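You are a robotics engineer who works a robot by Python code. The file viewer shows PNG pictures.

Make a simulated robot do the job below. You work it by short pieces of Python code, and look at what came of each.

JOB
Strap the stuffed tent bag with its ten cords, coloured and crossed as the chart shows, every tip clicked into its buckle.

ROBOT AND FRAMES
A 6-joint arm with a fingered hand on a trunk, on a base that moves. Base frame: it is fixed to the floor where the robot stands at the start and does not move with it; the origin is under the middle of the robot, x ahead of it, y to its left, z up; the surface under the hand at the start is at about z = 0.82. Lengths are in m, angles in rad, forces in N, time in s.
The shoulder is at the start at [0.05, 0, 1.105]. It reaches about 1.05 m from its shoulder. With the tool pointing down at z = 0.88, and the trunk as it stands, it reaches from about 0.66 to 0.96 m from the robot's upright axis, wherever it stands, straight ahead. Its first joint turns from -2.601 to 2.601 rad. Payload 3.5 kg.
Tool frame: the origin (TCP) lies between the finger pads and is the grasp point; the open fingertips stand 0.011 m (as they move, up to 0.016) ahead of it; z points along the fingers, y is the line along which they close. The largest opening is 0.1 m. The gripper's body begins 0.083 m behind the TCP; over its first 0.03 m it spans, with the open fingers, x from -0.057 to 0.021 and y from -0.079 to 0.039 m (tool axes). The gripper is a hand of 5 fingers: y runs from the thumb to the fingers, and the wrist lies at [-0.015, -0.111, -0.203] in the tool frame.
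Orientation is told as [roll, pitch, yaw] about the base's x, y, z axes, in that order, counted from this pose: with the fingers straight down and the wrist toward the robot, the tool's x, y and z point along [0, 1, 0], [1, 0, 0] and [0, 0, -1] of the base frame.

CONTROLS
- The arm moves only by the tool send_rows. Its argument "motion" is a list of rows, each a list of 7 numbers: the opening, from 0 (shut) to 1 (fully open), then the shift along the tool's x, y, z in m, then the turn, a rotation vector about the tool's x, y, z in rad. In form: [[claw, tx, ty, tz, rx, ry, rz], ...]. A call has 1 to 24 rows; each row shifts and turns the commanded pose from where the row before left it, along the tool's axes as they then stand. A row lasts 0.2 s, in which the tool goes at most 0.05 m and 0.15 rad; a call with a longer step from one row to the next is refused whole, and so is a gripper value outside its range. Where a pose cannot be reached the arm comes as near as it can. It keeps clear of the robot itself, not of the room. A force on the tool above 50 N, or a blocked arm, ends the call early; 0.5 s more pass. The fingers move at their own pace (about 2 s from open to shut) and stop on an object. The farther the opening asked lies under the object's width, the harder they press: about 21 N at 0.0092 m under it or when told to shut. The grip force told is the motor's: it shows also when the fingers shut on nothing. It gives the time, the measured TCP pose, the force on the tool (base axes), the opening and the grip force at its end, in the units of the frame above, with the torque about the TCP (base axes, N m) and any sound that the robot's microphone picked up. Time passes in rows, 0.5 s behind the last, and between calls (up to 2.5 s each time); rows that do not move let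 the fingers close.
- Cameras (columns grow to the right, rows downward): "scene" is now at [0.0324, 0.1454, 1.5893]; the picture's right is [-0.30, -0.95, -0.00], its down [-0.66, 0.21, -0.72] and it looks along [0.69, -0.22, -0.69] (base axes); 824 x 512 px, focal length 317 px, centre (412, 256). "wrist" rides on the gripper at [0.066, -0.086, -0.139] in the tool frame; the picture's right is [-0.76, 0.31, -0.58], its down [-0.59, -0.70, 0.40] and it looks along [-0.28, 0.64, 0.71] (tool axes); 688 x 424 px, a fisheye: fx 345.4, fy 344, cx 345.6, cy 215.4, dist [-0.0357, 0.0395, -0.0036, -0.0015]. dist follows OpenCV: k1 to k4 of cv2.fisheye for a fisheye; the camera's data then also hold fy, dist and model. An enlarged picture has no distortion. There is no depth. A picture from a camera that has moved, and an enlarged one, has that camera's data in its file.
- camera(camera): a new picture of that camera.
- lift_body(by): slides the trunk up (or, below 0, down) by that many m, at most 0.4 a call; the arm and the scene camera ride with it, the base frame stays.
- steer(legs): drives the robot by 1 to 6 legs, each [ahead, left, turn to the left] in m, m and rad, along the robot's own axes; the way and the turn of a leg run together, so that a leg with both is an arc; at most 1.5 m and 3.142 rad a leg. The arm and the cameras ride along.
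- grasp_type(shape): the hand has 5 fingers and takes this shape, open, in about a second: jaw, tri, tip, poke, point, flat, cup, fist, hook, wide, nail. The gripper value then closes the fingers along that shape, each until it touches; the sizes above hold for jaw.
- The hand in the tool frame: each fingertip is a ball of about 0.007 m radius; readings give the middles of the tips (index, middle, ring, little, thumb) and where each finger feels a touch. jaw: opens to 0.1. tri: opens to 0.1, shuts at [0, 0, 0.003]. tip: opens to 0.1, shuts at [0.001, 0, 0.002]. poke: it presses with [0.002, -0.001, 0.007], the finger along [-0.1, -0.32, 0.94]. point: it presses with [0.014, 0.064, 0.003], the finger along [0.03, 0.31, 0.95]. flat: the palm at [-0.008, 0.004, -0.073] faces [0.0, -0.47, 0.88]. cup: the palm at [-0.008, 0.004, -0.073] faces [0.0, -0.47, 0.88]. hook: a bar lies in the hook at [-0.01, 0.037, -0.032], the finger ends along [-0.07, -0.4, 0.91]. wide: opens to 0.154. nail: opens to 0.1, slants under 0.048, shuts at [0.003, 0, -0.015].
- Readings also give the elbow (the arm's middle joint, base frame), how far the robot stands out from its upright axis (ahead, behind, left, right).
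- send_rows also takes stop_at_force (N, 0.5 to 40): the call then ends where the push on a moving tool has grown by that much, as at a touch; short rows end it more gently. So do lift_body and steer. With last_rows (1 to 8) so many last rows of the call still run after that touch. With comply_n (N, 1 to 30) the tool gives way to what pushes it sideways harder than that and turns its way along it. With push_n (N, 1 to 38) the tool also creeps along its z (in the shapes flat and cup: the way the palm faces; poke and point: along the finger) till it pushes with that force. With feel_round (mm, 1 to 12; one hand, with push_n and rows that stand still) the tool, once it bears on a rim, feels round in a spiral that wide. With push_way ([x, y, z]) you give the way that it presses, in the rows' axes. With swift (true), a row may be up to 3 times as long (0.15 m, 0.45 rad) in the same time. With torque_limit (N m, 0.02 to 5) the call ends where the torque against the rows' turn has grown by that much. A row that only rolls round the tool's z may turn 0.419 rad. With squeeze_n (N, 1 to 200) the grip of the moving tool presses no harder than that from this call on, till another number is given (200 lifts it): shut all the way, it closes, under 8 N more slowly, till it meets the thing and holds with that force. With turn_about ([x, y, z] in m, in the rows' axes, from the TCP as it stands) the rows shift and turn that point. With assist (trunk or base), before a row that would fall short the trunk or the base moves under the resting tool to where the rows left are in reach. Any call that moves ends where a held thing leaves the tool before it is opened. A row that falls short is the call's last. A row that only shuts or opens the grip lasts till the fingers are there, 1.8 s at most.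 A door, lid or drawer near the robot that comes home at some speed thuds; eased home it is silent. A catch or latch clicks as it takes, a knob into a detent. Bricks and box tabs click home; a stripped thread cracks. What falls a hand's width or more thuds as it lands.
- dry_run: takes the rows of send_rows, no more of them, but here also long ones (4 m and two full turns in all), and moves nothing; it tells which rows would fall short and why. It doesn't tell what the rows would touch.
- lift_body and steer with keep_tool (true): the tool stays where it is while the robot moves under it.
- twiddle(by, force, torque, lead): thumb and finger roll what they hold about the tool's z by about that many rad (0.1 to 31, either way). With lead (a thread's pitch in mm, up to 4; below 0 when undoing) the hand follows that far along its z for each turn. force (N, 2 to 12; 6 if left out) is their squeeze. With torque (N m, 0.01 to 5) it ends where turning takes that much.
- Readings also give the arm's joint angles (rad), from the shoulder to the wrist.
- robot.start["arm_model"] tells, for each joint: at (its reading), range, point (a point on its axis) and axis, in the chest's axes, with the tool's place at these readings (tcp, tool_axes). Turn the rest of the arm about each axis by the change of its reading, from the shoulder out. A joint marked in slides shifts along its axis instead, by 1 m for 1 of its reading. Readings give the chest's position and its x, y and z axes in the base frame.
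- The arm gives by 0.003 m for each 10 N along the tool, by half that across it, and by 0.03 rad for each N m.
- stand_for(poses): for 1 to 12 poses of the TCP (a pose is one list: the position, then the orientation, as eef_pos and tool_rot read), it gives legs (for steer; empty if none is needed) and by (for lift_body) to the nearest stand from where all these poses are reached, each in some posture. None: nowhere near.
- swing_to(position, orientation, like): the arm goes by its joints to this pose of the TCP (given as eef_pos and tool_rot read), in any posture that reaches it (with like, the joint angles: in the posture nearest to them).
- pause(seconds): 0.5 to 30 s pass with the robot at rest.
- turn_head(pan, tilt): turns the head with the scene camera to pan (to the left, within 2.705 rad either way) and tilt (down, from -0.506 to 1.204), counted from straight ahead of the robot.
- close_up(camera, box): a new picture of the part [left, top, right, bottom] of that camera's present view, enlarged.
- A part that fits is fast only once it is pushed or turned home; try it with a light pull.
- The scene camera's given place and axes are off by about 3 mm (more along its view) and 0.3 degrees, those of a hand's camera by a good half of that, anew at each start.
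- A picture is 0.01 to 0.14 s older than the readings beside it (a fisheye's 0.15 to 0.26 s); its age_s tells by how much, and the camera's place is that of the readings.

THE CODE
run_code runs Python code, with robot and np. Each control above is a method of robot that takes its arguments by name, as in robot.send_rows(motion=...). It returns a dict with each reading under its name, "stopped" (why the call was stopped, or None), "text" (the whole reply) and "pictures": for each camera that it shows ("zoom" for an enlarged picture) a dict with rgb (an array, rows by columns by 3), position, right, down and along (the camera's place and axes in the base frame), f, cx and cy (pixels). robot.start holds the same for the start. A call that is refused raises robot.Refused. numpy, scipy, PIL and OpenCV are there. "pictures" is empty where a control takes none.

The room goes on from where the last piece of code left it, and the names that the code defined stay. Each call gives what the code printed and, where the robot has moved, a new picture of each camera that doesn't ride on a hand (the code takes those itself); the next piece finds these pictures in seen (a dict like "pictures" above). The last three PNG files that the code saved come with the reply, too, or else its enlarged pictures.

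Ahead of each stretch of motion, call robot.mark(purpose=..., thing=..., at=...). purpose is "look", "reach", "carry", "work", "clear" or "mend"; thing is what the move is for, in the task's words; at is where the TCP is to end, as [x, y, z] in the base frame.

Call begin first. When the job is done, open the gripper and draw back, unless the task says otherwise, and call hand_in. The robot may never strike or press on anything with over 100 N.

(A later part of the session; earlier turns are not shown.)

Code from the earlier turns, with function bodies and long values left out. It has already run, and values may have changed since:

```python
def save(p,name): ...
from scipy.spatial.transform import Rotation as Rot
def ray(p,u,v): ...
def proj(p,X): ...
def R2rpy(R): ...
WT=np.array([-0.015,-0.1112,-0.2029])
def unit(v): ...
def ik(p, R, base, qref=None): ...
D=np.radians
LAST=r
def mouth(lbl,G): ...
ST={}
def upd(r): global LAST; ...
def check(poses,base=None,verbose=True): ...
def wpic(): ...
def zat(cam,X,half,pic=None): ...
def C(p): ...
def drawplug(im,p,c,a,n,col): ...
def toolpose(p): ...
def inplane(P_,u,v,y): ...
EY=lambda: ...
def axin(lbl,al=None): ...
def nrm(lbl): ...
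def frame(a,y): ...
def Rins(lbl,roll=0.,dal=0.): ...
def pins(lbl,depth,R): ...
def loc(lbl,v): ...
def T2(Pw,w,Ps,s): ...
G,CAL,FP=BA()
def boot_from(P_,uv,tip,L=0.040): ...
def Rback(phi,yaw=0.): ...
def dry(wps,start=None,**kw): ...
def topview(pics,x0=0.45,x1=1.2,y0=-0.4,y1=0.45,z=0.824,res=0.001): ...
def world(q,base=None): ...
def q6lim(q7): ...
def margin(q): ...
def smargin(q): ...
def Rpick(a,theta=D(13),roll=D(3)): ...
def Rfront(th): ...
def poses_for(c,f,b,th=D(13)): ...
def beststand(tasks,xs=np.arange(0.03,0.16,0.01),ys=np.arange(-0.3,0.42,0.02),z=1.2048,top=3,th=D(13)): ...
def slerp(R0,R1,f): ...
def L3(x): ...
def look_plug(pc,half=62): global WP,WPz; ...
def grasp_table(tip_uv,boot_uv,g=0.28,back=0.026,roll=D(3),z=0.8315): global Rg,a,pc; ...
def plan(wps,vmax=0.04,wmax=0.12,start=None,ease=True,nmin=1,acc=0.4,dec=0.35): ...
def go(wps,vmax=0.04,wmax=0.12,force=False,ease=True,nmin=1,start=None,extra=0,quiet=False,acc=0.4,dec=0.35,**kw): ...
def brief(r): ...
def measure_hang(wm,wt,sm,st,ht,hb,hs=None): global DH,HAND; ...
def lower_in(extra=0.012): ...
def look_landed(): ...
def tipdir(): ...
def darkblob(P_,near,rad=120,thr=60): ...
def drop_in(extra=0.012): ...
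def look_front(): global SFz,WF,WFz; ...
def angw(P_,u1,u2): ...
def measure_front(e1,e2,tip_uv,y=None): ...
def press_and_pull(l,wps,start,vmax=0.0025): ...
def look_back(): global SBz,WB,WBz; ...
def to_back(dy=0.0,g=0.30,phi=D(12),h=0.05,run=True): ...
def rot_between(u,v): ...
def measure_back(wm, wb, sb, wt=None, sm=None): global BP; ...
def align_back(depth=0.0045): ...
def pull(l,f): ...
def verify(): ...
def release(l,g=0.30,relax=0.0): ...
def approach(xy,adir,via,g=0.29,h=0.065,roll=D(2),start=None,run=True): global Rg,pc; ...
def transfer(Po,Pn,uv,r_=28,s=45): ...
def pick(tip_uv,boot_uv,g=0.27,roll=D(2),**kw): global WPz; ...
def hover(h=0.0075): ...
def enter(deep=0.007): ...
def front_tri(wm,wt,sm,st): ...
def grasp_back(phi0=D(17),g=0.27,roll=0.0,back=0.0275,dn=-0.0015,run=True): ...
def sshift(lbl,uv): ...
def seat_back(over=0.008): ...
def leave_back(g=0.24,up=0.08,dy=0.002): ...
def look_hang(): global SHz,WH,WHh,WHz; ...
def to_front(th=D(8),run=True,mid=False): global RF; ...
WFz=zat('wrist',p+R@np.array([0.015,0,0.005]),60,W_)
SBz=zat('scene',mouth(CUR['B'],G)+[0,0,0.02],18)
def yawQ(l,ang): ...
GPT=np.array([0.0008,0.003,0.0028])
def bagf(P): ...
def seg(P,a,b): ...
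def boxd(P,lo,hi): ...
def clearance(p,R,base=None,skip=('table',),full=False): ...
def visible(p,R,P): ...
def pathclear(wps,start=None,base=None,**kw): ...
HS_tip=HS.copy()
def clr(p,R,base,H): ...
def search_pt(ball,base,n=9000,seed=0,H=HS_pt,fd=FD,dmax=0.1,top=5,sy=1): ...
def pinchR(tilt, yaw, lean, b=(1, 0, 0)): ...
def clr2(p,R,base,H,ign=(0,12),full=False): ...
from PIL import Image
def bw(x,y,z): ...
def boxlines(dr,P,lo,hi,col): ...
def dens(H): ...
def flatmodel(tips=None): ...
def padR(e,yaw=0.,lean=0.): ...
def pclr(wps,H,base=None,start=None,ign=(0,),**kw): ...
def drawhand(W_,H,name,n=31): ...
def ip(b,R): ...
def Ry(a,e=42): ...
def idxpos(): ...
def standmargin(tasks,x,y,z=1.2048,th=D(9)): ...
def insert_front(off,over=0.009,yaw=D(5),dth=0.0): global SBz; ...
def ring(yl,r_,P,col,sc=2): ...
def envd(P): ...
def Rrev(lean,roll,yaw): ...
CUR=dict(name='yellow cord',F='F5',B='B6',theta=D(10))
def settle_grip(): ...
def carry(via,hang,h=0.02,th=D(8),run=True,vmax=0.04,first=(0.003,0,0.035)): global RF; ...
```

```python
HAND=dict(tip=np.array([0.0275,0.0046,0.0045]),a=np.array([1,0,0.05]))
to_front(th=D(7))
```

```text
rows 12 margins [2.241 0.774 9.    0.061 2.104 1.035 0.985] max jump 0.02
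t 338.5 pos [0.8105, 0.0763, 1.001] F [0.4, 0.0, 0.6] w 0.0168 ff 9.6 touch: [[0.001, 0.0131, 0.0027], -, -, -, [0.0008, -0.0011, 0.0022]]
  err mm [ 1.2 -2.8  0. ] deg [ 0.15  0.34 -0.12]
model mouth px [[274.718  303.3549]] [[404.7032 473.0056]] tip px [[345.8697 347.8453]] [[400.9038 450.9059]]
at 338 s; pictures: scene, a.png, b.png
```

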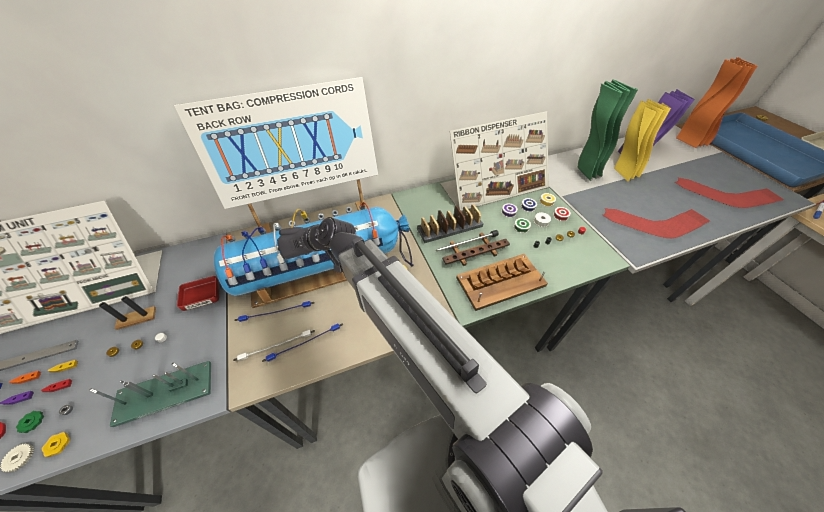

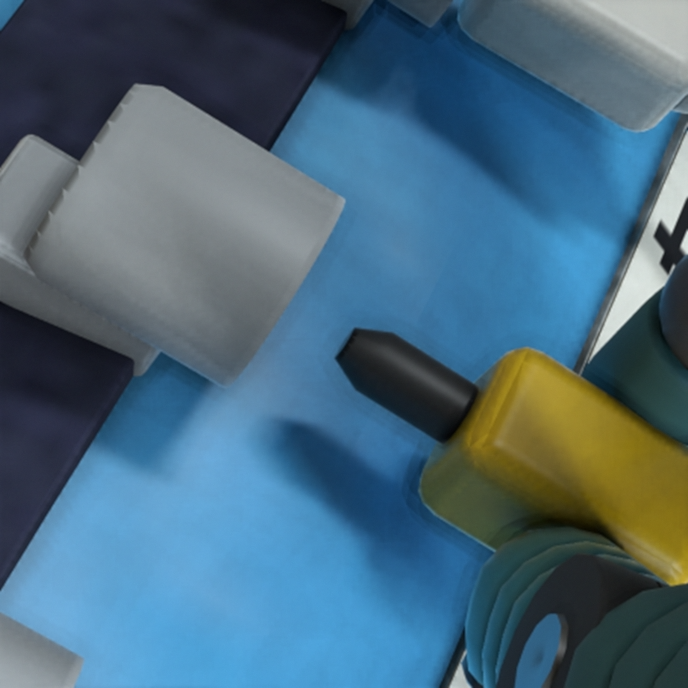

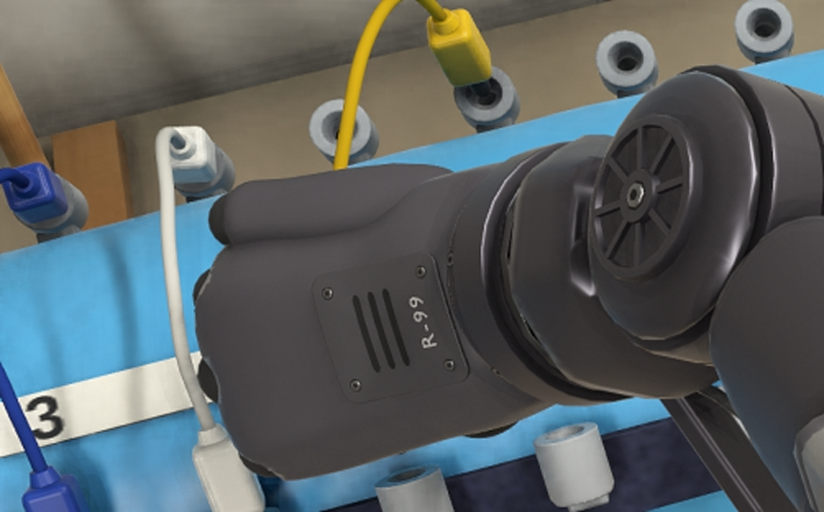

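```python
for yt in (0.003,0.004,0.005,0.0064):
    off=measure_front((345,201),(225,387),(345,343),y=yt)
    t_=inplane(WFz,345,343,yt);b_=inplane(WFz,460,412,yt+(0.006-yt)*0.44);a_=unit(t_-b_);print('   pin dir',a_,np.linalg.norm(t_-b_),'line at grip',t_-a_*(t_[0]-0.001)/a_[0])
```

```text
in hand [0.0286 0.003  0.0014] depth diff mm -0.4 tip-mouth mm [-5.9696 -3.5475  3.8922]
   pin dir [ 0.9927 -0.1101 -0.0493] 0.011986651276893657 line at grip [0.001  0.0061 0.0027]
in hand [0.0282 0.004  0.003 ] depth diff mm -0.4 tip-mouth mm [-6.1828 -2.5458  2.237 ]
   pin dir [ 0.9972 -0.0745  0.011 ] 0.011819085919733421 line at grip [0.001  0.006  0.0027]
in hand [0.0277 0.005  0.0046] depth diff mm -0.4 tip-mouth mm [-6.3959 -1.5441  0.5818]
   pin dir [ 0.9966 -0.0376  0.0727] 0.011711280825666658 line at grip [0.001  0.006  0.0026]
in hand [0.0272 0.0064 0.0069] depth diff mm -0.4 tip-mouth mm [-6.6943 -0.1417 -1.7355]
   pin dir [0.9871 0.0151 0.1595] 0.01166373144504468 line at grip [0.001  0.006  0.0026]
at 338 s; pictures: none, as the robot has not moved
```

```python
def insert_front(off,over=0.009,yaw=D(5),dth=0.0,yaw0=0.0,ty=0.001):
    l=CUR['F'];a_=axin(l);p=toolpose(WFz)[0];R0=ST['cmd'][1];R=yawQ(l,yaw0)@R0@Rot.from_rotvec([0,dth,0]).as_matrix();tt=np.array([0.026,ty,0.006])
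    pl_=p-off[1]*EY()-off[2]*nrm(l)+R0@tt-R@tt
    p1=pl_+a_*max(-off[0]-0.003,0);pm=pl_+a_*(-off[0]+0.009);p2=pl_+a_*(-off[0]+0.012+over)
    Q=yawQ(l,yaw);c=R@np.array([0.001,ty,0.003]);p2=p2+c-Q@c
    robot.mark(purpose='work',thing=CUR['name']+' tip into front buckle '+l[1:],at=L3(p2-over*a_))
    ok=press_and_pull(l,[(p1,R,0),(pm,R,0),(p2,Q@R,0)],(p,R0,0))
    W_=wpic();p,R=toolpose(W_);save(zat('wrist',p+R@np.array([0.015,0,0.005]),60,W_),'a.png')
    global SBz;SBz=zat('scene',mouth(CUR['B'],G)+[0,0,0.02],18);save(SBz,'b.png');print('back mouth px',proj(C(SBz),mouth(CUR['B'],G)));return ok
print(loc('F5',yawQ('F5',D(3))@axin('F5')))
off=measure_front((345,201),(225,387),(345,343),y=0.0046)
ok=insert_front(off,dth=D(-2),yaw0=D(2.5),yaw=D(4),ty=0.005)
```

```text
[0.9986 0.0523 0.    ]
in hand [0.0279 0.0046 0.004 ] depth diff mm -0.4 tip-mouth mm [-6.3107 -1.9448  1.2439]
t 341.4 pos [0.795, 0.0774, 0.9819] F [6.0, 1.3, 12.7] w 0.0129 ff 21.1 touch: [[0.001, 0.0141, 0.0023], -, -, -, [-0.0023, -0.0002, 0.0024]] | heard: snap
  err mm [ 1.3 -0.2  4.3] deg [ 0.24  0.04 -0.1 ]
  force (axis,y,n) [-13.9   0.9   2.3]
t 342.5 pos [0.7965, 0.0765, 0.9863] F [-4.7, -2.2, -3.1] w 0.0126 ff 20.4 mean force: [-5.2, -3.23, -3.48] | touch: [[-0.0006, 0.0112, 0.0026], -, -, -, [0.0016, -0.0027, 0.0027]]
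  err mm [-2.9 -1.5  0.4] deg [-0.16  0.15  0.25]
  pull [ 5.9 -2.9  2.4]
back mouth px [[467.3079 306.6903]]
at 343 s; pictures: scene, a.png, b.png
```

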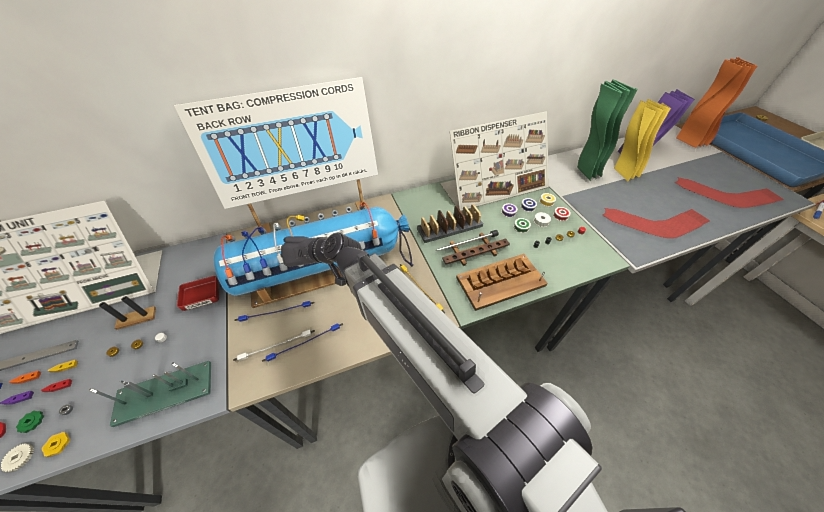

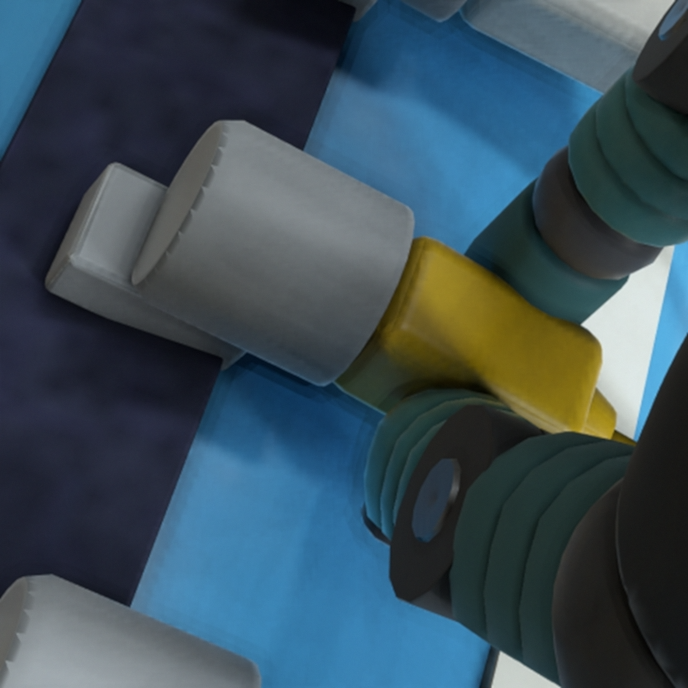

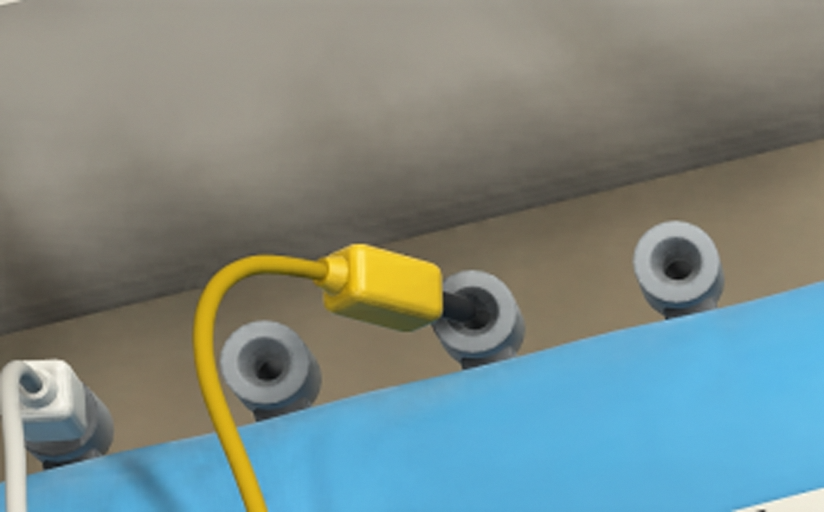

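```python
release('F5',g=0.26,relax=0.002)
SBz=zat('scene',mouth(CUR['B'],G)+[0,0,0.02],22);save(SBz,'b.png');W_=wpic();save(W_,'a.png')
```

```text
t 345.2 pos [0.7975, 0.0785, 0.984] F [-0.4, -0.1, 0.0] w 0.0304 ff 0.1 
  err mm [-0.8  0.6 -0.3] deg [-0.11  0.04 -0.1 ]
at 345 s; pictures: scene, b.png, a.png
```

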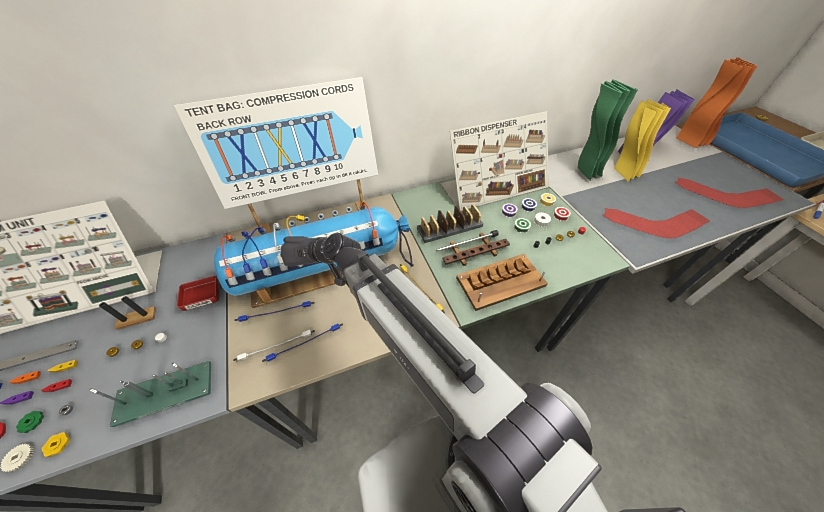

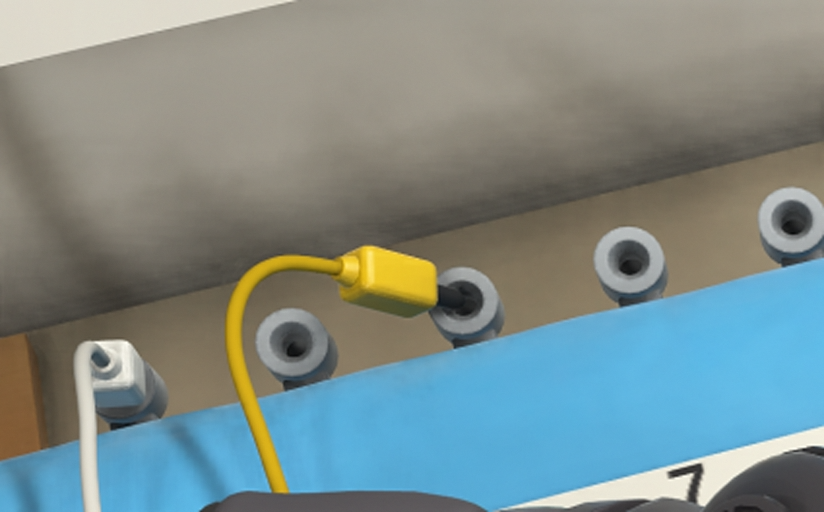

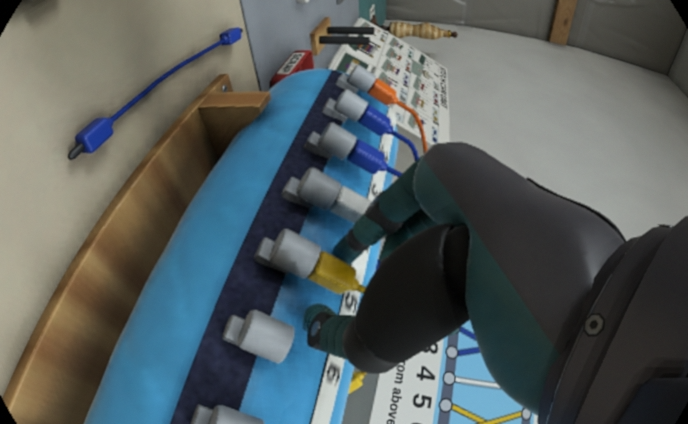

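```python
l='B6';p0,R0,g0=ST['cmd']
Qg=Rot.from_rotvec(nrm(l)*D(20)).as_matrix();print(loc(l,Qg@axin(l)))
if (Qg@axin(l))@EY()>0: Qg=Qg.T
RB=Qg@Rback(D(18));gp=mouth(l,G)+np.array([-0.008,0.014,0.018]);pre=gp-0.072*RB[:,2]
mid=0.55*p0+0.45*pre;mid[0]-=0.025;mid[2]=1.085
wps=[(p0-0.018*R0[:,2]+[0,0,0.016],slerp(R0,RB,0.1),g0),(mid,slerp(R0,RB,0.6),0.26),(pre+[-0.012,0,0.018],slerp(R0,RB,0.95),0.26),(pre,RB,0.26)]
print(pre,RB[:,2],pre+RB@WT);ps=pclr(wps,HS_tip,ign=(),vmax=0.03)
assert check(ps,verbose=False)>0.002
robot.mark(purpose='reach',thing='yellow cord back tip',at=L3(gp))
go(wps,vmax=0.03,start=ST['cmd'],quiet=True);look_back()
```

```text
[ 0.9397  0.342  -0.    ]
[0.92   0.0831 1.054 ] [ 0.2967 -0.3084 -0.9038] [0.859  0.0394 1.2734]
clearance [((0.0012, 'buckles', 12), 0), ((0.0186, 'arches', 0), 1), ((0.0279, 'arches', 0), 9)]
rows 10 margins [2.199 0.711 9.    0.031 2.01  0.282 0.974] max jump 0.21
t 347.8 pos [0.9207, 0.0821, 1.0541] F [0.1, 0.6, -0.7] w 0.0306 ff 0.1 
  err mm [ 0.7 -1.   0.1] deg [-0.05  0.1  -0.16]
mouth px [[371.9559 313.0749]] [[451.6988 255.8719]]
at 348 s; pictures: scene, a.png, b.png
```

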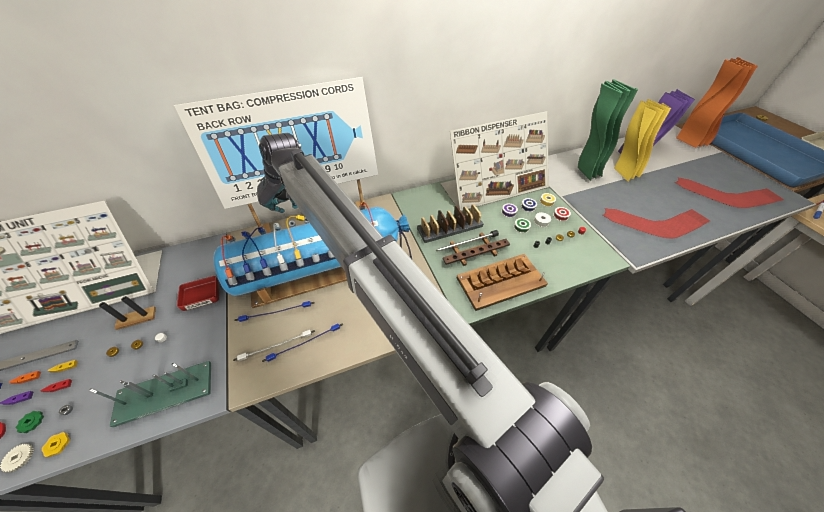

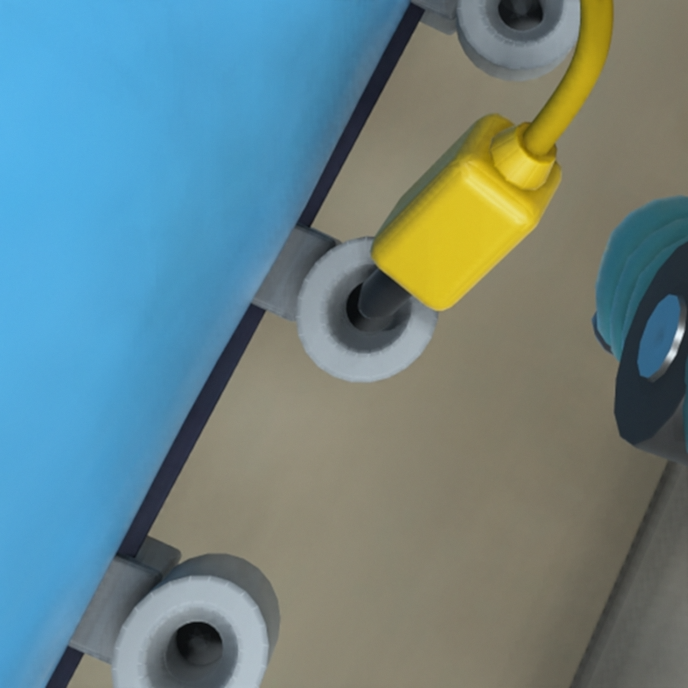

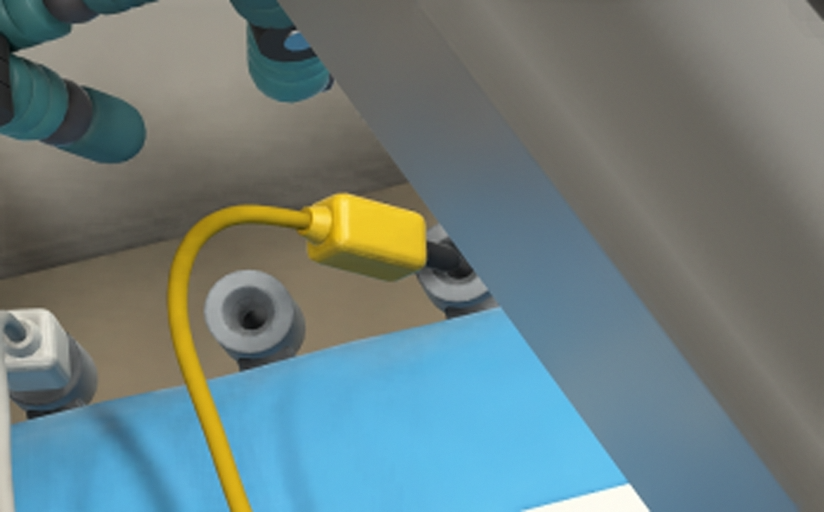

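```python
measure_back((368,309),(537,142),(310,220),sm=(458,261))
def plugviews(rolls,name='c.png'):
    l=CUR['B'];Q=rot_between(axin(l),BP['a']);ims=[]
    for ro in rolls:
        n_=Rot.from_rotvec(BP['a']*D(ro)).apply(Q@nrm(l));im=Image.fromarray(WBz['rgb']);drawplug(im,C(WBz),BP['t']-0.024*BP['a'],BP['a'],n_,'red');ims.append(np.array(im.crop((320,60,620,360))))
    Image.fromarray(np.hstack(ims)).resize((len(rolls)*400,400)).save(name)
plugviews((-30,-15,0,15))
```

```text
mouth-model [-0.0006  0.0002 -0.0004] len 0.0411 err 0.0006 pitch 46.8 lat -40.7 tip [ 3.5  0.  -0. ] [2.6873 0.7375 0.2777]
at 348 s; pictures: c.png
```

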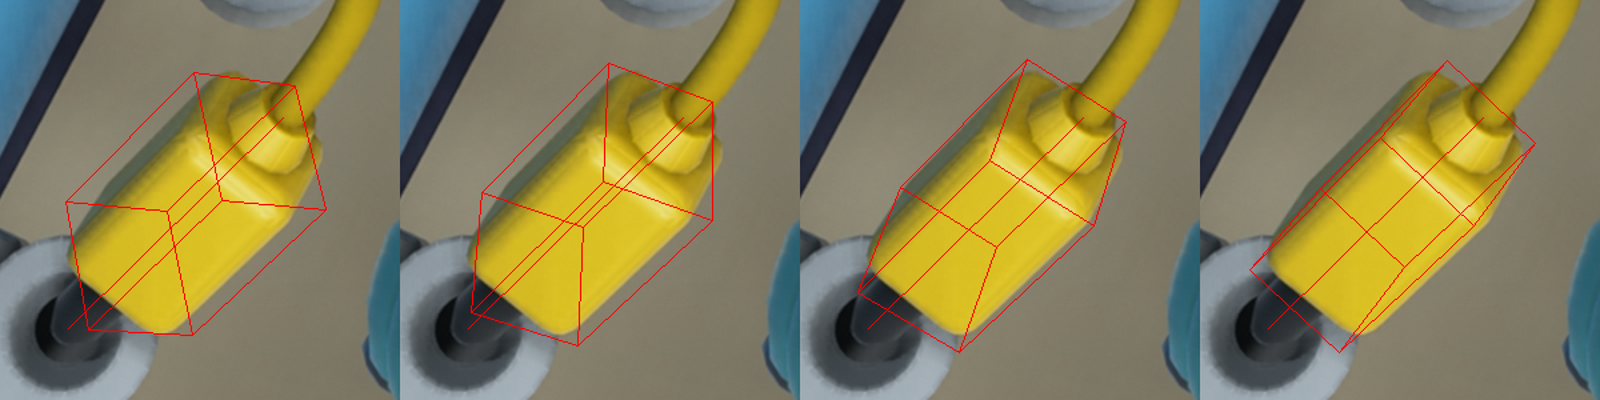

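```python
def cyld(P,l):
    d=P-mouth(l,G);s=d@axin(l);r=np.linalg.norm(d-np.outer(s,axin(l)),axis=1)
    return np.hypot(np.maximum(r-0.0093,0),np.maximum(np.maximum(-s,s-0.018),0))
l='B6';Q=rot_between(axin(l),BP['a']);print(np.degrees(Rot.from_matrix(Q).magnitude()))
for phi in (20,28):
  for fr in (1.0,0.8,0.6):
    Qf=slerp(np.eye(3),Q,fr);Rg=Qf@Rot.from_rotvec(axin(l)*D(4)).as_matrix()@Rback(D(phi))
    gp=BP['t']-0.0285*BP['a'];tg=gp-Rg@GPT;P=tg+HS_tip[:,:3]@Rg.T
    d5=cyld(P,'B5')-HS_tip[:,3];d6=cyld(P,'B6')-HS_tip[:,3]
    w4=seg(P,mouth('B4',G),mouth('B4',G)-0.045*axin(l))-0.009-HS_tip[:,3]
    x,y,z=bagf(P);ar=np.hypot(np.maximum(np.hypot(x,z-0.03)-0.088,0),y-0.069)-HS_tip[:,3]
    print(phi,fr,'B5',d5.min().round(4),d5.argmin(),'B6',d6.min().round(4),d6.argmin(),'white plug',w4.min().round(4),w4.argmin(),'arch4',ar.min().round(4),ar.argmin(),{k:round(float((v-HS_tip[:,3]).min()),3) for k,v in envd(P).items() if k in('chart','bag')},round(smargin(ik(tg,Rg,ST['base'],ST['q'])),3),Rg[:,2].round(2))
```

```text
44.11486191317389
20 1.0 B5 -0.0003 0 B6 0.0177 0 white plug 0.0158 2 arch4 0.0185 2 {'bag': 0.014, 'chart': 0.03} -0.003 [ 0.01 -0.59 -0.81]
20 0.8 B5 0.0006 0 B6 0.0199 0 white plug 0.0162 2 arch4 0.019 2 {'bag': 0.014, 'chart': 0.036} 0.019 [ 0.09 -0.49 -0.87]
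20 0.6 B5 0.0024 0 B6 0.0203 12 white plug 0.0172 2 arch4 0.0206 2 {'bag': 0.015, 'chart': 0.043} 0.038 [ 0.17 -0.37 -0.91]
28 1.0 B5 -0.0002 0 B6 0.0178 0 white plug 0.0116 2 arch4 0.0119 3 {'bag': 0.014, 'chart': 0.038} 0.019 [ 0.14 -0.62 -0.77]
28 0.8 B5 0.0006 0 B6 0.02 0 white plug 0.0122 2 arch4 0.0144 3 {'bag': 0.014, 'chart': 0.045} 0.043 [ 0.22 -0.51 -0.83]
28 0.6 B5 0.0024 0 B6 0.0204 12 white plug 0.0135 2 arch4 0.018 2 {'bag': 0.015, 'chart': 0.052} 0.063 [ 0.3  -0.38 -0.87]
at 348 s; pictures: none, as the robot has not moved
```

```python
ftp=np.array(LAST['fingertips']);print(ftp[[0,4]])
Qf=slerp(np.eye(3),Q,0.9);Rf=Rot.from_rotvec(axin(l)*D(4)).as_matrix()@Rback(D(26));Rg=Qf@Rf
gp=BP['t']-0.0295*BP['a'];gy=ftp[0,1]-0.0168
tg=gp-Rg@np.array([GPT[0],gy,GPT[2]]);print(gy,tg)
Hn=HS_tip.copy();Hn[0,:3]=ftp[0];Hn[12,:3]=ftp[4]
wps=[(tg-0.026*Rg[:,2],slerp(ST['cmd'][1],Rg,0.9),0.26),(tg,Rg,0.26)];s0=(BP['p'],ST['cmd'][1],ST['g'])
ps=plan(wps,vmax=0.012,wmax=0.1,start=s0,dec=0.3)[0];check(ps)
boot=BP['t']-0.04*BP['a']
cs=[T2(WBz,w_,SBz,np.array(s_)-(np.array((458,261))-proj(C(SBz),BP['m'])[0])) for w_,s_ in [((575,95),(270,212)),((595,20),(215,225))]];print(cs,boot)
for p,R,g in ps:
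    P=p+Hn[:,:3]@R.T;d5=cyld(P,'B5')-Hn[:,3];dp=seg(P,BP['t']-0.018*BP['a'],BP['t']-0.03*BP['a'])-0.007-Hn[:,3];dc=np.minimum(seg(P,boot,cs[0][0]),seg(P,cs[0][0],cs[1][0]))-0.002-Hn[:,3]
    print(p.round(3),'B5',d5.min().round(4),'plug',dp.min().round(4),dp.argmin(),'cord',dc.min().round(4),dc.argmin())
```

```text
[[-0.0002  0.0186  0.0042]
 [-0.0002 -0.0222  0.0031]]
0.0017999999999999995 [0.943  0.0663 0.993 ]
rows 8 margins [2.162 0.749 9.    0.024 2.679 0.296 1.76 ] max jump 0.07
[(array([0.936 , 0.0797, 1.0057]), [0.00042298631876383264, 0.00042298631876391254]), (array([0.9306, 0.0892, 1.0094]), [0.0008561320508126401, 0.0008561320508126784])] [0.9405 0.073  0.9972]
[0.923 0.083 1.05 ] B5 0.0627 plug 0.0481 0 cord 0.0238 0
[0.928 0.083 1.042] B5 0.0525 plug 0.0394 0 cord 0.015 0
[0.933 0.082 1.031] B5 0.0397 plug 0.0291 0 cord 0.0063 0
[0.937 0.082 1.02 ] B5 0.0269 plug 0.02 0 cord 0.0048 0
[0.94  0.079 1.009] B5 0.0148 plug 0.0129 0 cord 0.0095 0
[0.942 0.074 1.001] B5 0.0066 plug 0.0065 0 cord 0.009 0
[0.943 0.069 0.995] B5 0.0028 plug 0.0035 0 cord 0.0098 0
[0.943 0.066 0.993] B5 0.0019 plug 0.0029 0 cord 0.011 0
at 348 s; pictures: none, as the robot has not moved
```

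```python
robot.mark(purpose='reach',thing='yellow cord back tip',at=L3(tg))
go(wps,vmax=0.012,wmax=0.1,start=s0,quiet=True,dec=0.3)
W_=wpic();save(zat('wrist',gp,55,W_),'c.png')
r=upd(robot.send_rows(motion=[[0.0]+[0]*6]*3));ST['g']=0;ST['cmd']=(tg,Rg,0);brief(r);ok=settle_grip()
BP.update(Rf=Rf,back=0.0295);look_back()
```

```text
t 349.8 pos [0.9419, 0.0658, 0.9939] F [0.3, -0.9, 1.0] w 0.0306 ff 0.1 
  err mm [-1.1 -0.5  0.9] deg [ 0.07 -0.07  0.29]
t 352.1 pos [0.942, 0.0655, 0.9939] F [0.1, -2.6, -0.1] w 0.0069 ff 20.7 mean force: [-0.25, -0.99, 0.0] | touch: [[0.0004, 0.0078, 0.0017], -, -, -, [0.0, -0.0061, 0.0039]]
contacts [array([0.9441, 0.0709, 0.9885]), array([0.9408, 0.0584, 0.9938])] gap 0.0139
mouth px [[362.6063 294.6149]] [[452.1229 255.9919]]
at 352 s; pictures: scene, c.png, a.png, b.png
```

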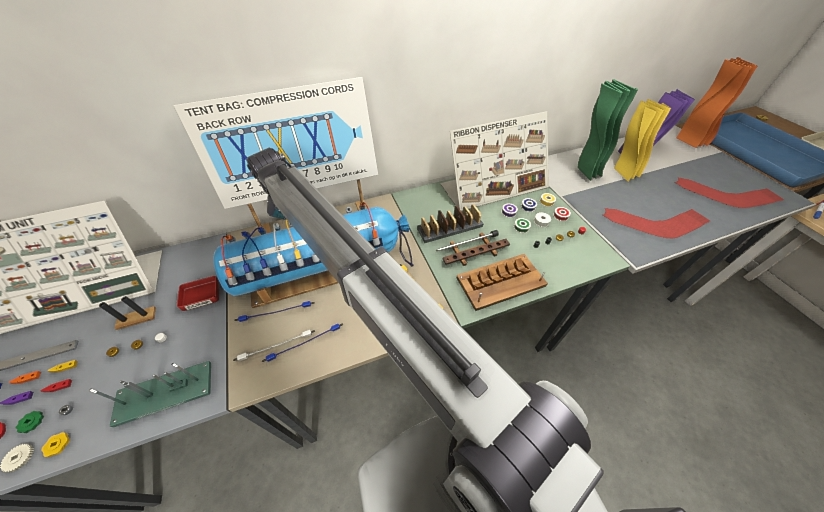

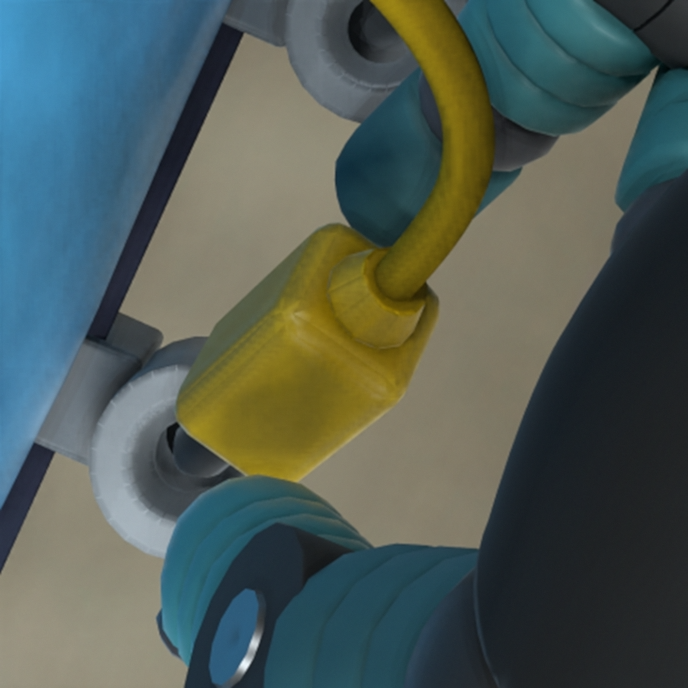

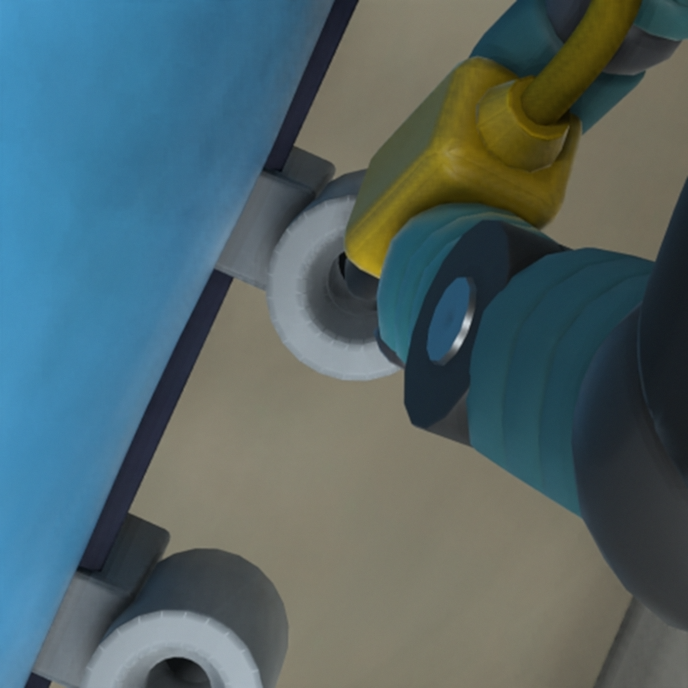

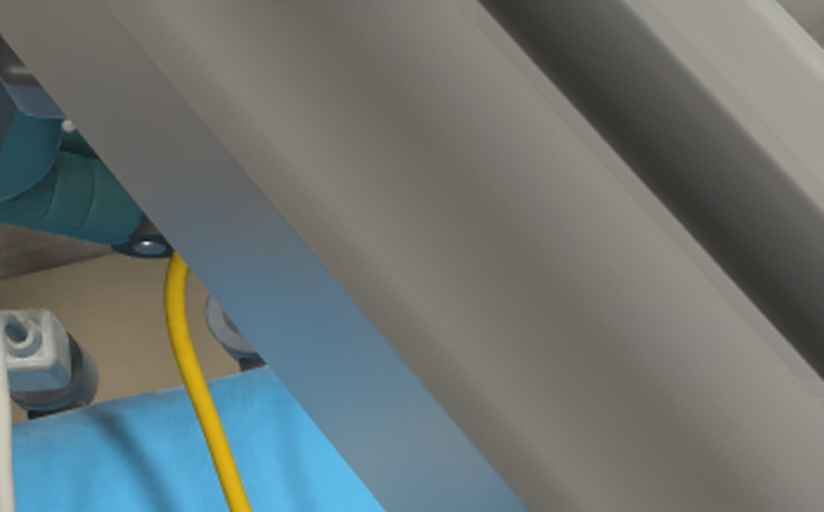

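```python
l='B6';o,d=ray(C(WBz),358,287);m=o+d*((mouth(l,G)-o)@d);t=m+(BP['t']-BP['m'])
o,d=ray(C(WBz),545,107);bq=(t-o)@d;s=bq-np.sqrt(0.0405**2-(np.linalg.norm(t-o)**2-bq**2));b=o+s*d;aP=unit(t-b)
print(m-BP['m'],'old',loc(l,BP['a']),'new',loc(l,aP),'grip off axis',(lambda c:(c-t)-aP*((c-t)@aP))(0.5*(np.array([0.9441,0.0709,0.9885])+np.array([0.9408,0.0584,0.9938]))))
BP.update(m=m,t=t,a=aP,p=toolpose(WBz)[0])
wps,s0=align_back(depth=0.0035)
print(R2rpy(wps[-1][1]),R2rpy(Rback(D(26))));ps=pclr(wps,HS_tip,start=s0,ign=(),vmax=0.005,wmax=0.09)
assert check(ps,verbose=False)>0.002
robot.mark(purpose='work',thing='yellow cord tip into back buckle 6',at=L3(wps[-1][0]))
r=go(wps,start=s0,vmax=0.005,wmax=0.09,quiet=True,stop_at_force=12,acc=0.5,dec=0.4);look_back()
```

```text
[ 0.      0.0002 -0.0001] old [ 0.7179 -0.6515 -0.2453] new [ 0.7089 -0.6705 -0.2191] grip off axis [-0.0002 -0.0026  0.0023]
[-0.4526 -0.1111  1.6427] [-0.4538  0.      1.6361]
clearance [((-0.0056, 'buckles', 0), 0), ((-0.0035, 'buckles', 0), 1), ((-0.001, 'buckles', 0), 2)]
rows 11 margins [2.18  0.818 9.    0.031 2.065 0.36  1.181] max jump 0.11
t 354.6 pos [0.933, 0.043, 0.9945] F [-0.3, 1.2, 2.0] w 0.0066 ff 21.1 touch: [[0.001, 0.0083, 0.0025], -, -, -, [-0.0004, -0.0058, 0.0026]]
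  err mm [-0.3  0.  -1. ] deg [-0.05 -0.14 -0.28]
mouth px [[273.0684 397.8762]] [[452.629  256.2951]]
at 355 s; pictures: scene, a.png, b.png
```

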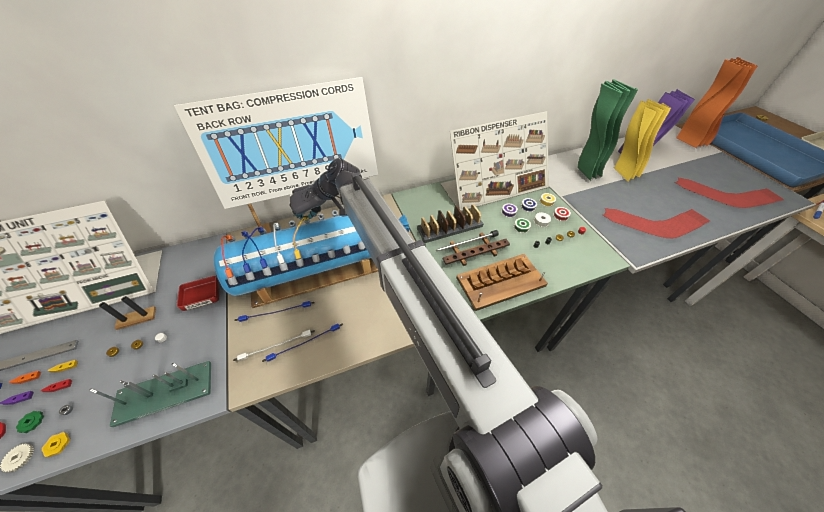

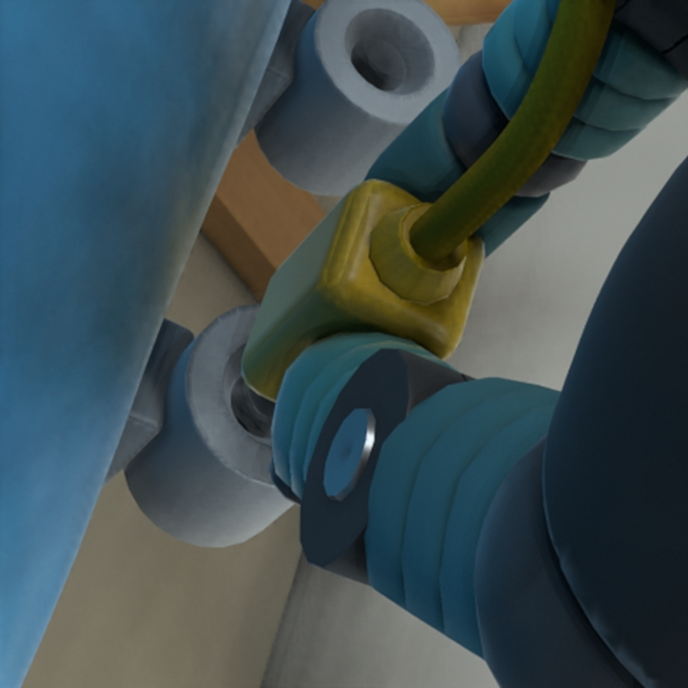

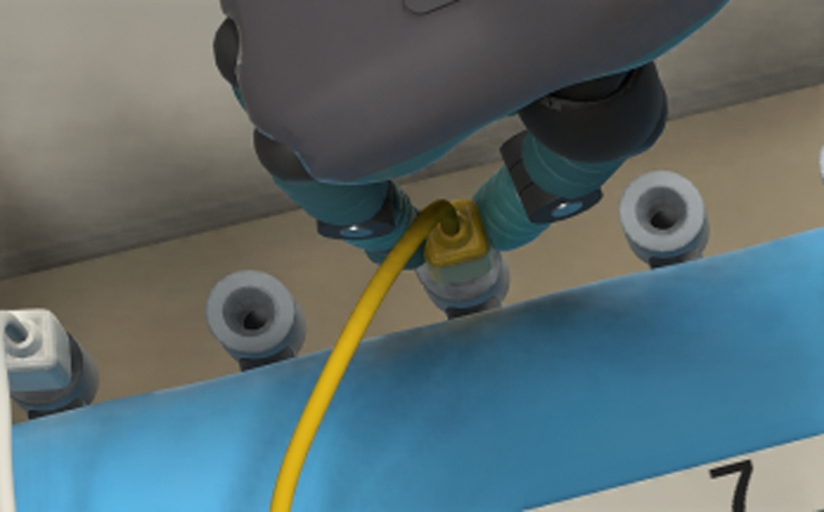

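```python
measure_back((276,395),(436,243),(451,227),sm=(459,262))
print(loc('B6',BP['a']))
if abs(loc('B6',BP['a'])[0])>0.975: ok=seat_back(over=0.009)
```

```text
mouth-model [-0.      0.0003  0.0003] len 0.0414 err 0.0001 pitch 52.9 lat 3.3 tip [ 3.5  0.  -0. ] [ 2.1208 -0.0793 -0.0483]
[0.9977 0.0574 0.035 ]
rows 3 margins [2.38  0.854 9.    0.084 2.103 0.627 1.222] max jump 0.04
t 356.7 pos [0.94, 0.0443, 0.9871] F [-7.8, 0.3, 13.8] w 0.0058 ff 20.8 touch: [[0.0006, 0.0083, 0.0028], -, -, -, [0.001, -0.0061, 0.003]] | heard: snap
  err mm [-4.8 -1.1  5.5] deg [ 0.03 -0.23  0.  ]
  force (axis,y,n) [-15.8   0.8   1.6]
t 357.8 pos [0.9399, 0.0437, 0.9887] F [3.9, 2.5, -3.2] w 0.0052 ff 21.8 mean force: [4.53, 2.69, -3.94] | touch: [[0.0012, 0.0086, 0.0026], -, -, -, [0.0015, -0.0063, 0.0025]]
  err mm [ 2.8 -1.2 -3.9] deg [-0.2  -0.18  0.01]
  pull [5.9 2.4 1.6]
mouth px [[272.5003 399.1096]] [[452.3311 256.0677]]
at 358 s; pictures: scene, a.png, b.png
```

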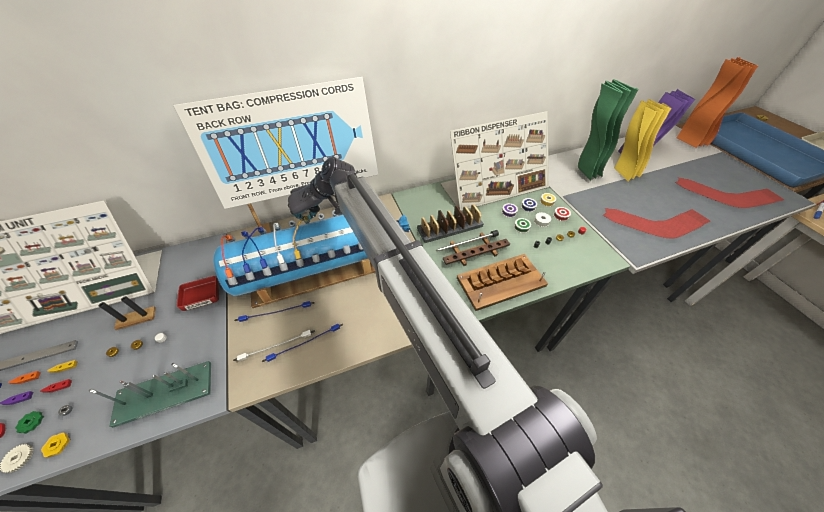

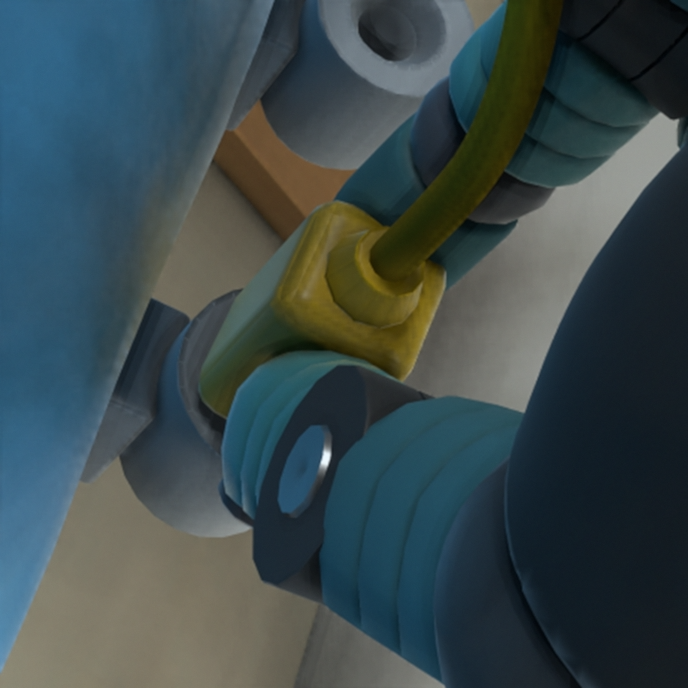

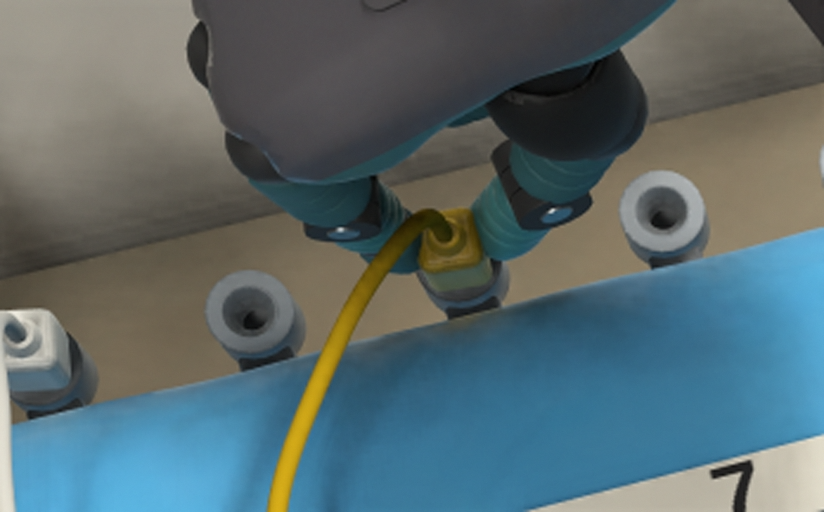

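```python
leave_back();verify()
SL=zat('scene',np.array([0.66,-0.27,0.826]),45);save(SL,'a.png')
```

```text
t 358.7 pos [0.9384, 0.044, 0.9911] F [1.2, 0.2, -0.3] w 0.0137 ff 0.0 
  err mm [ 0.1 -1.   0.2] deg [-0.2  -0.18  0.12]
t 360.7 pos [0.9013, 0.0433, 1.0718] F [-0.3, 0.2, -0.8] w 0.025 ff 0.1 
  err mm [-0.8 -1.6 -0.8] deg [-0.11 -0.12 -0.12]
at 361 s; pictures: scene, c.png, a.png
```

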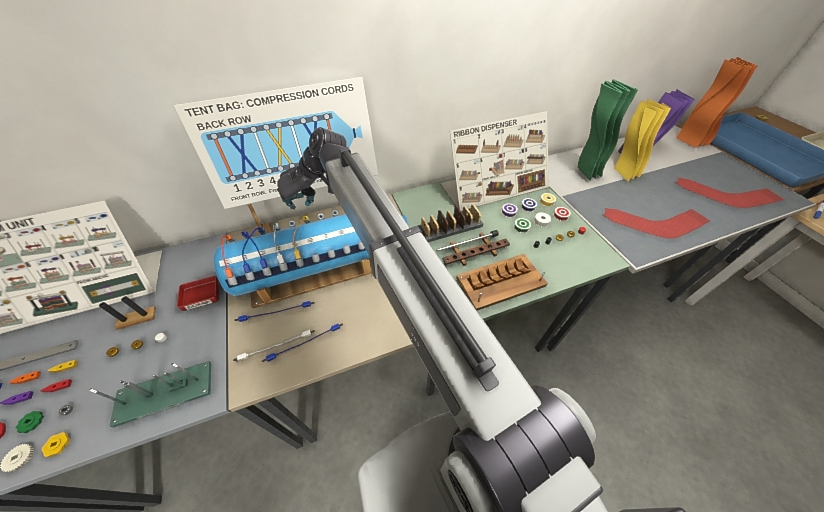

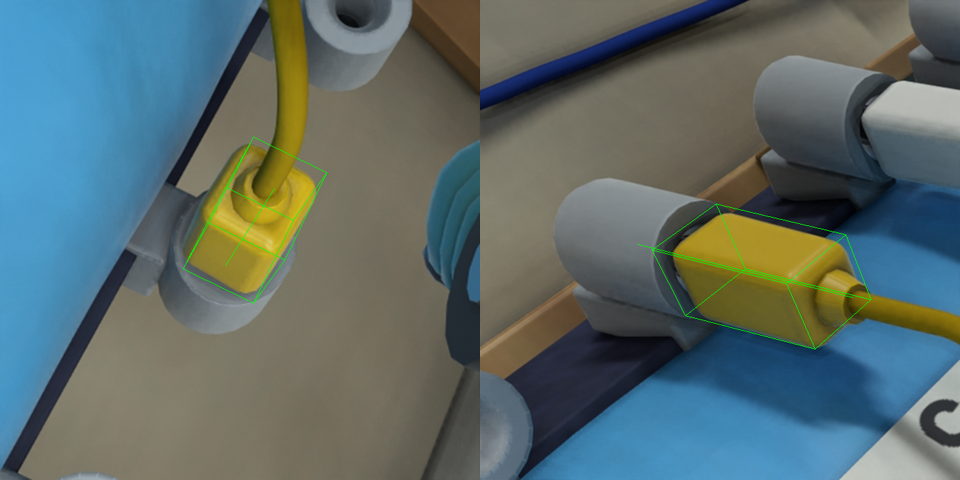

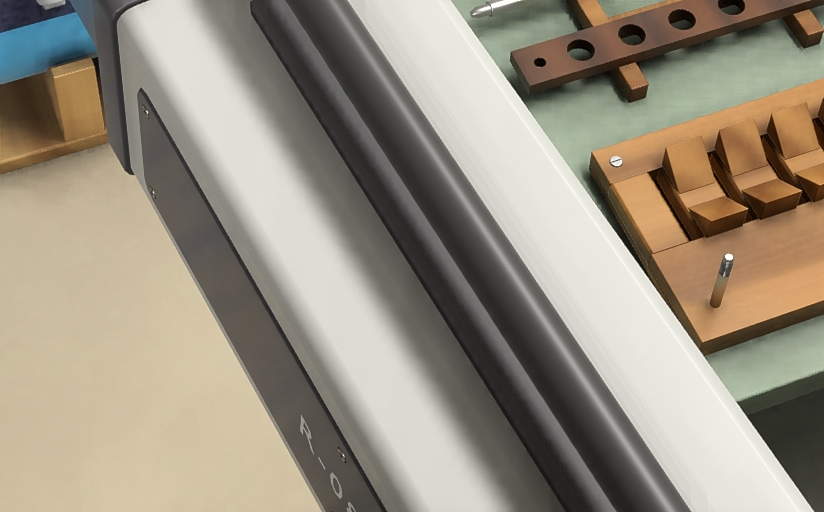

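```python
CUR=dict(name='yellow cord',F='F6',B='B5',theta=D(9))
approach((0.597,-0.289),(-0.92,-0.4),[(np.array([0.82,-0.03,1.10]),0.15),(np.array([0.675,-0.215,1.01]),0.75)],g=0.27,h=0.058)
```

```text
rows 16 margins [2.29  0.685 9.    0.075 2.226 0.041 0.811] max jump 0.08
t 364.5 pos [0.6046, -0.2858, 0.8826] F [0.3, -0.3, -0.2] w 0.025 ff 0.0 
  err mm [ 0.1 -2.3 -0.7] deg [ 0.12 -0.14  0.13]
at 365 s; pictures: scene, a.png, b.png
```

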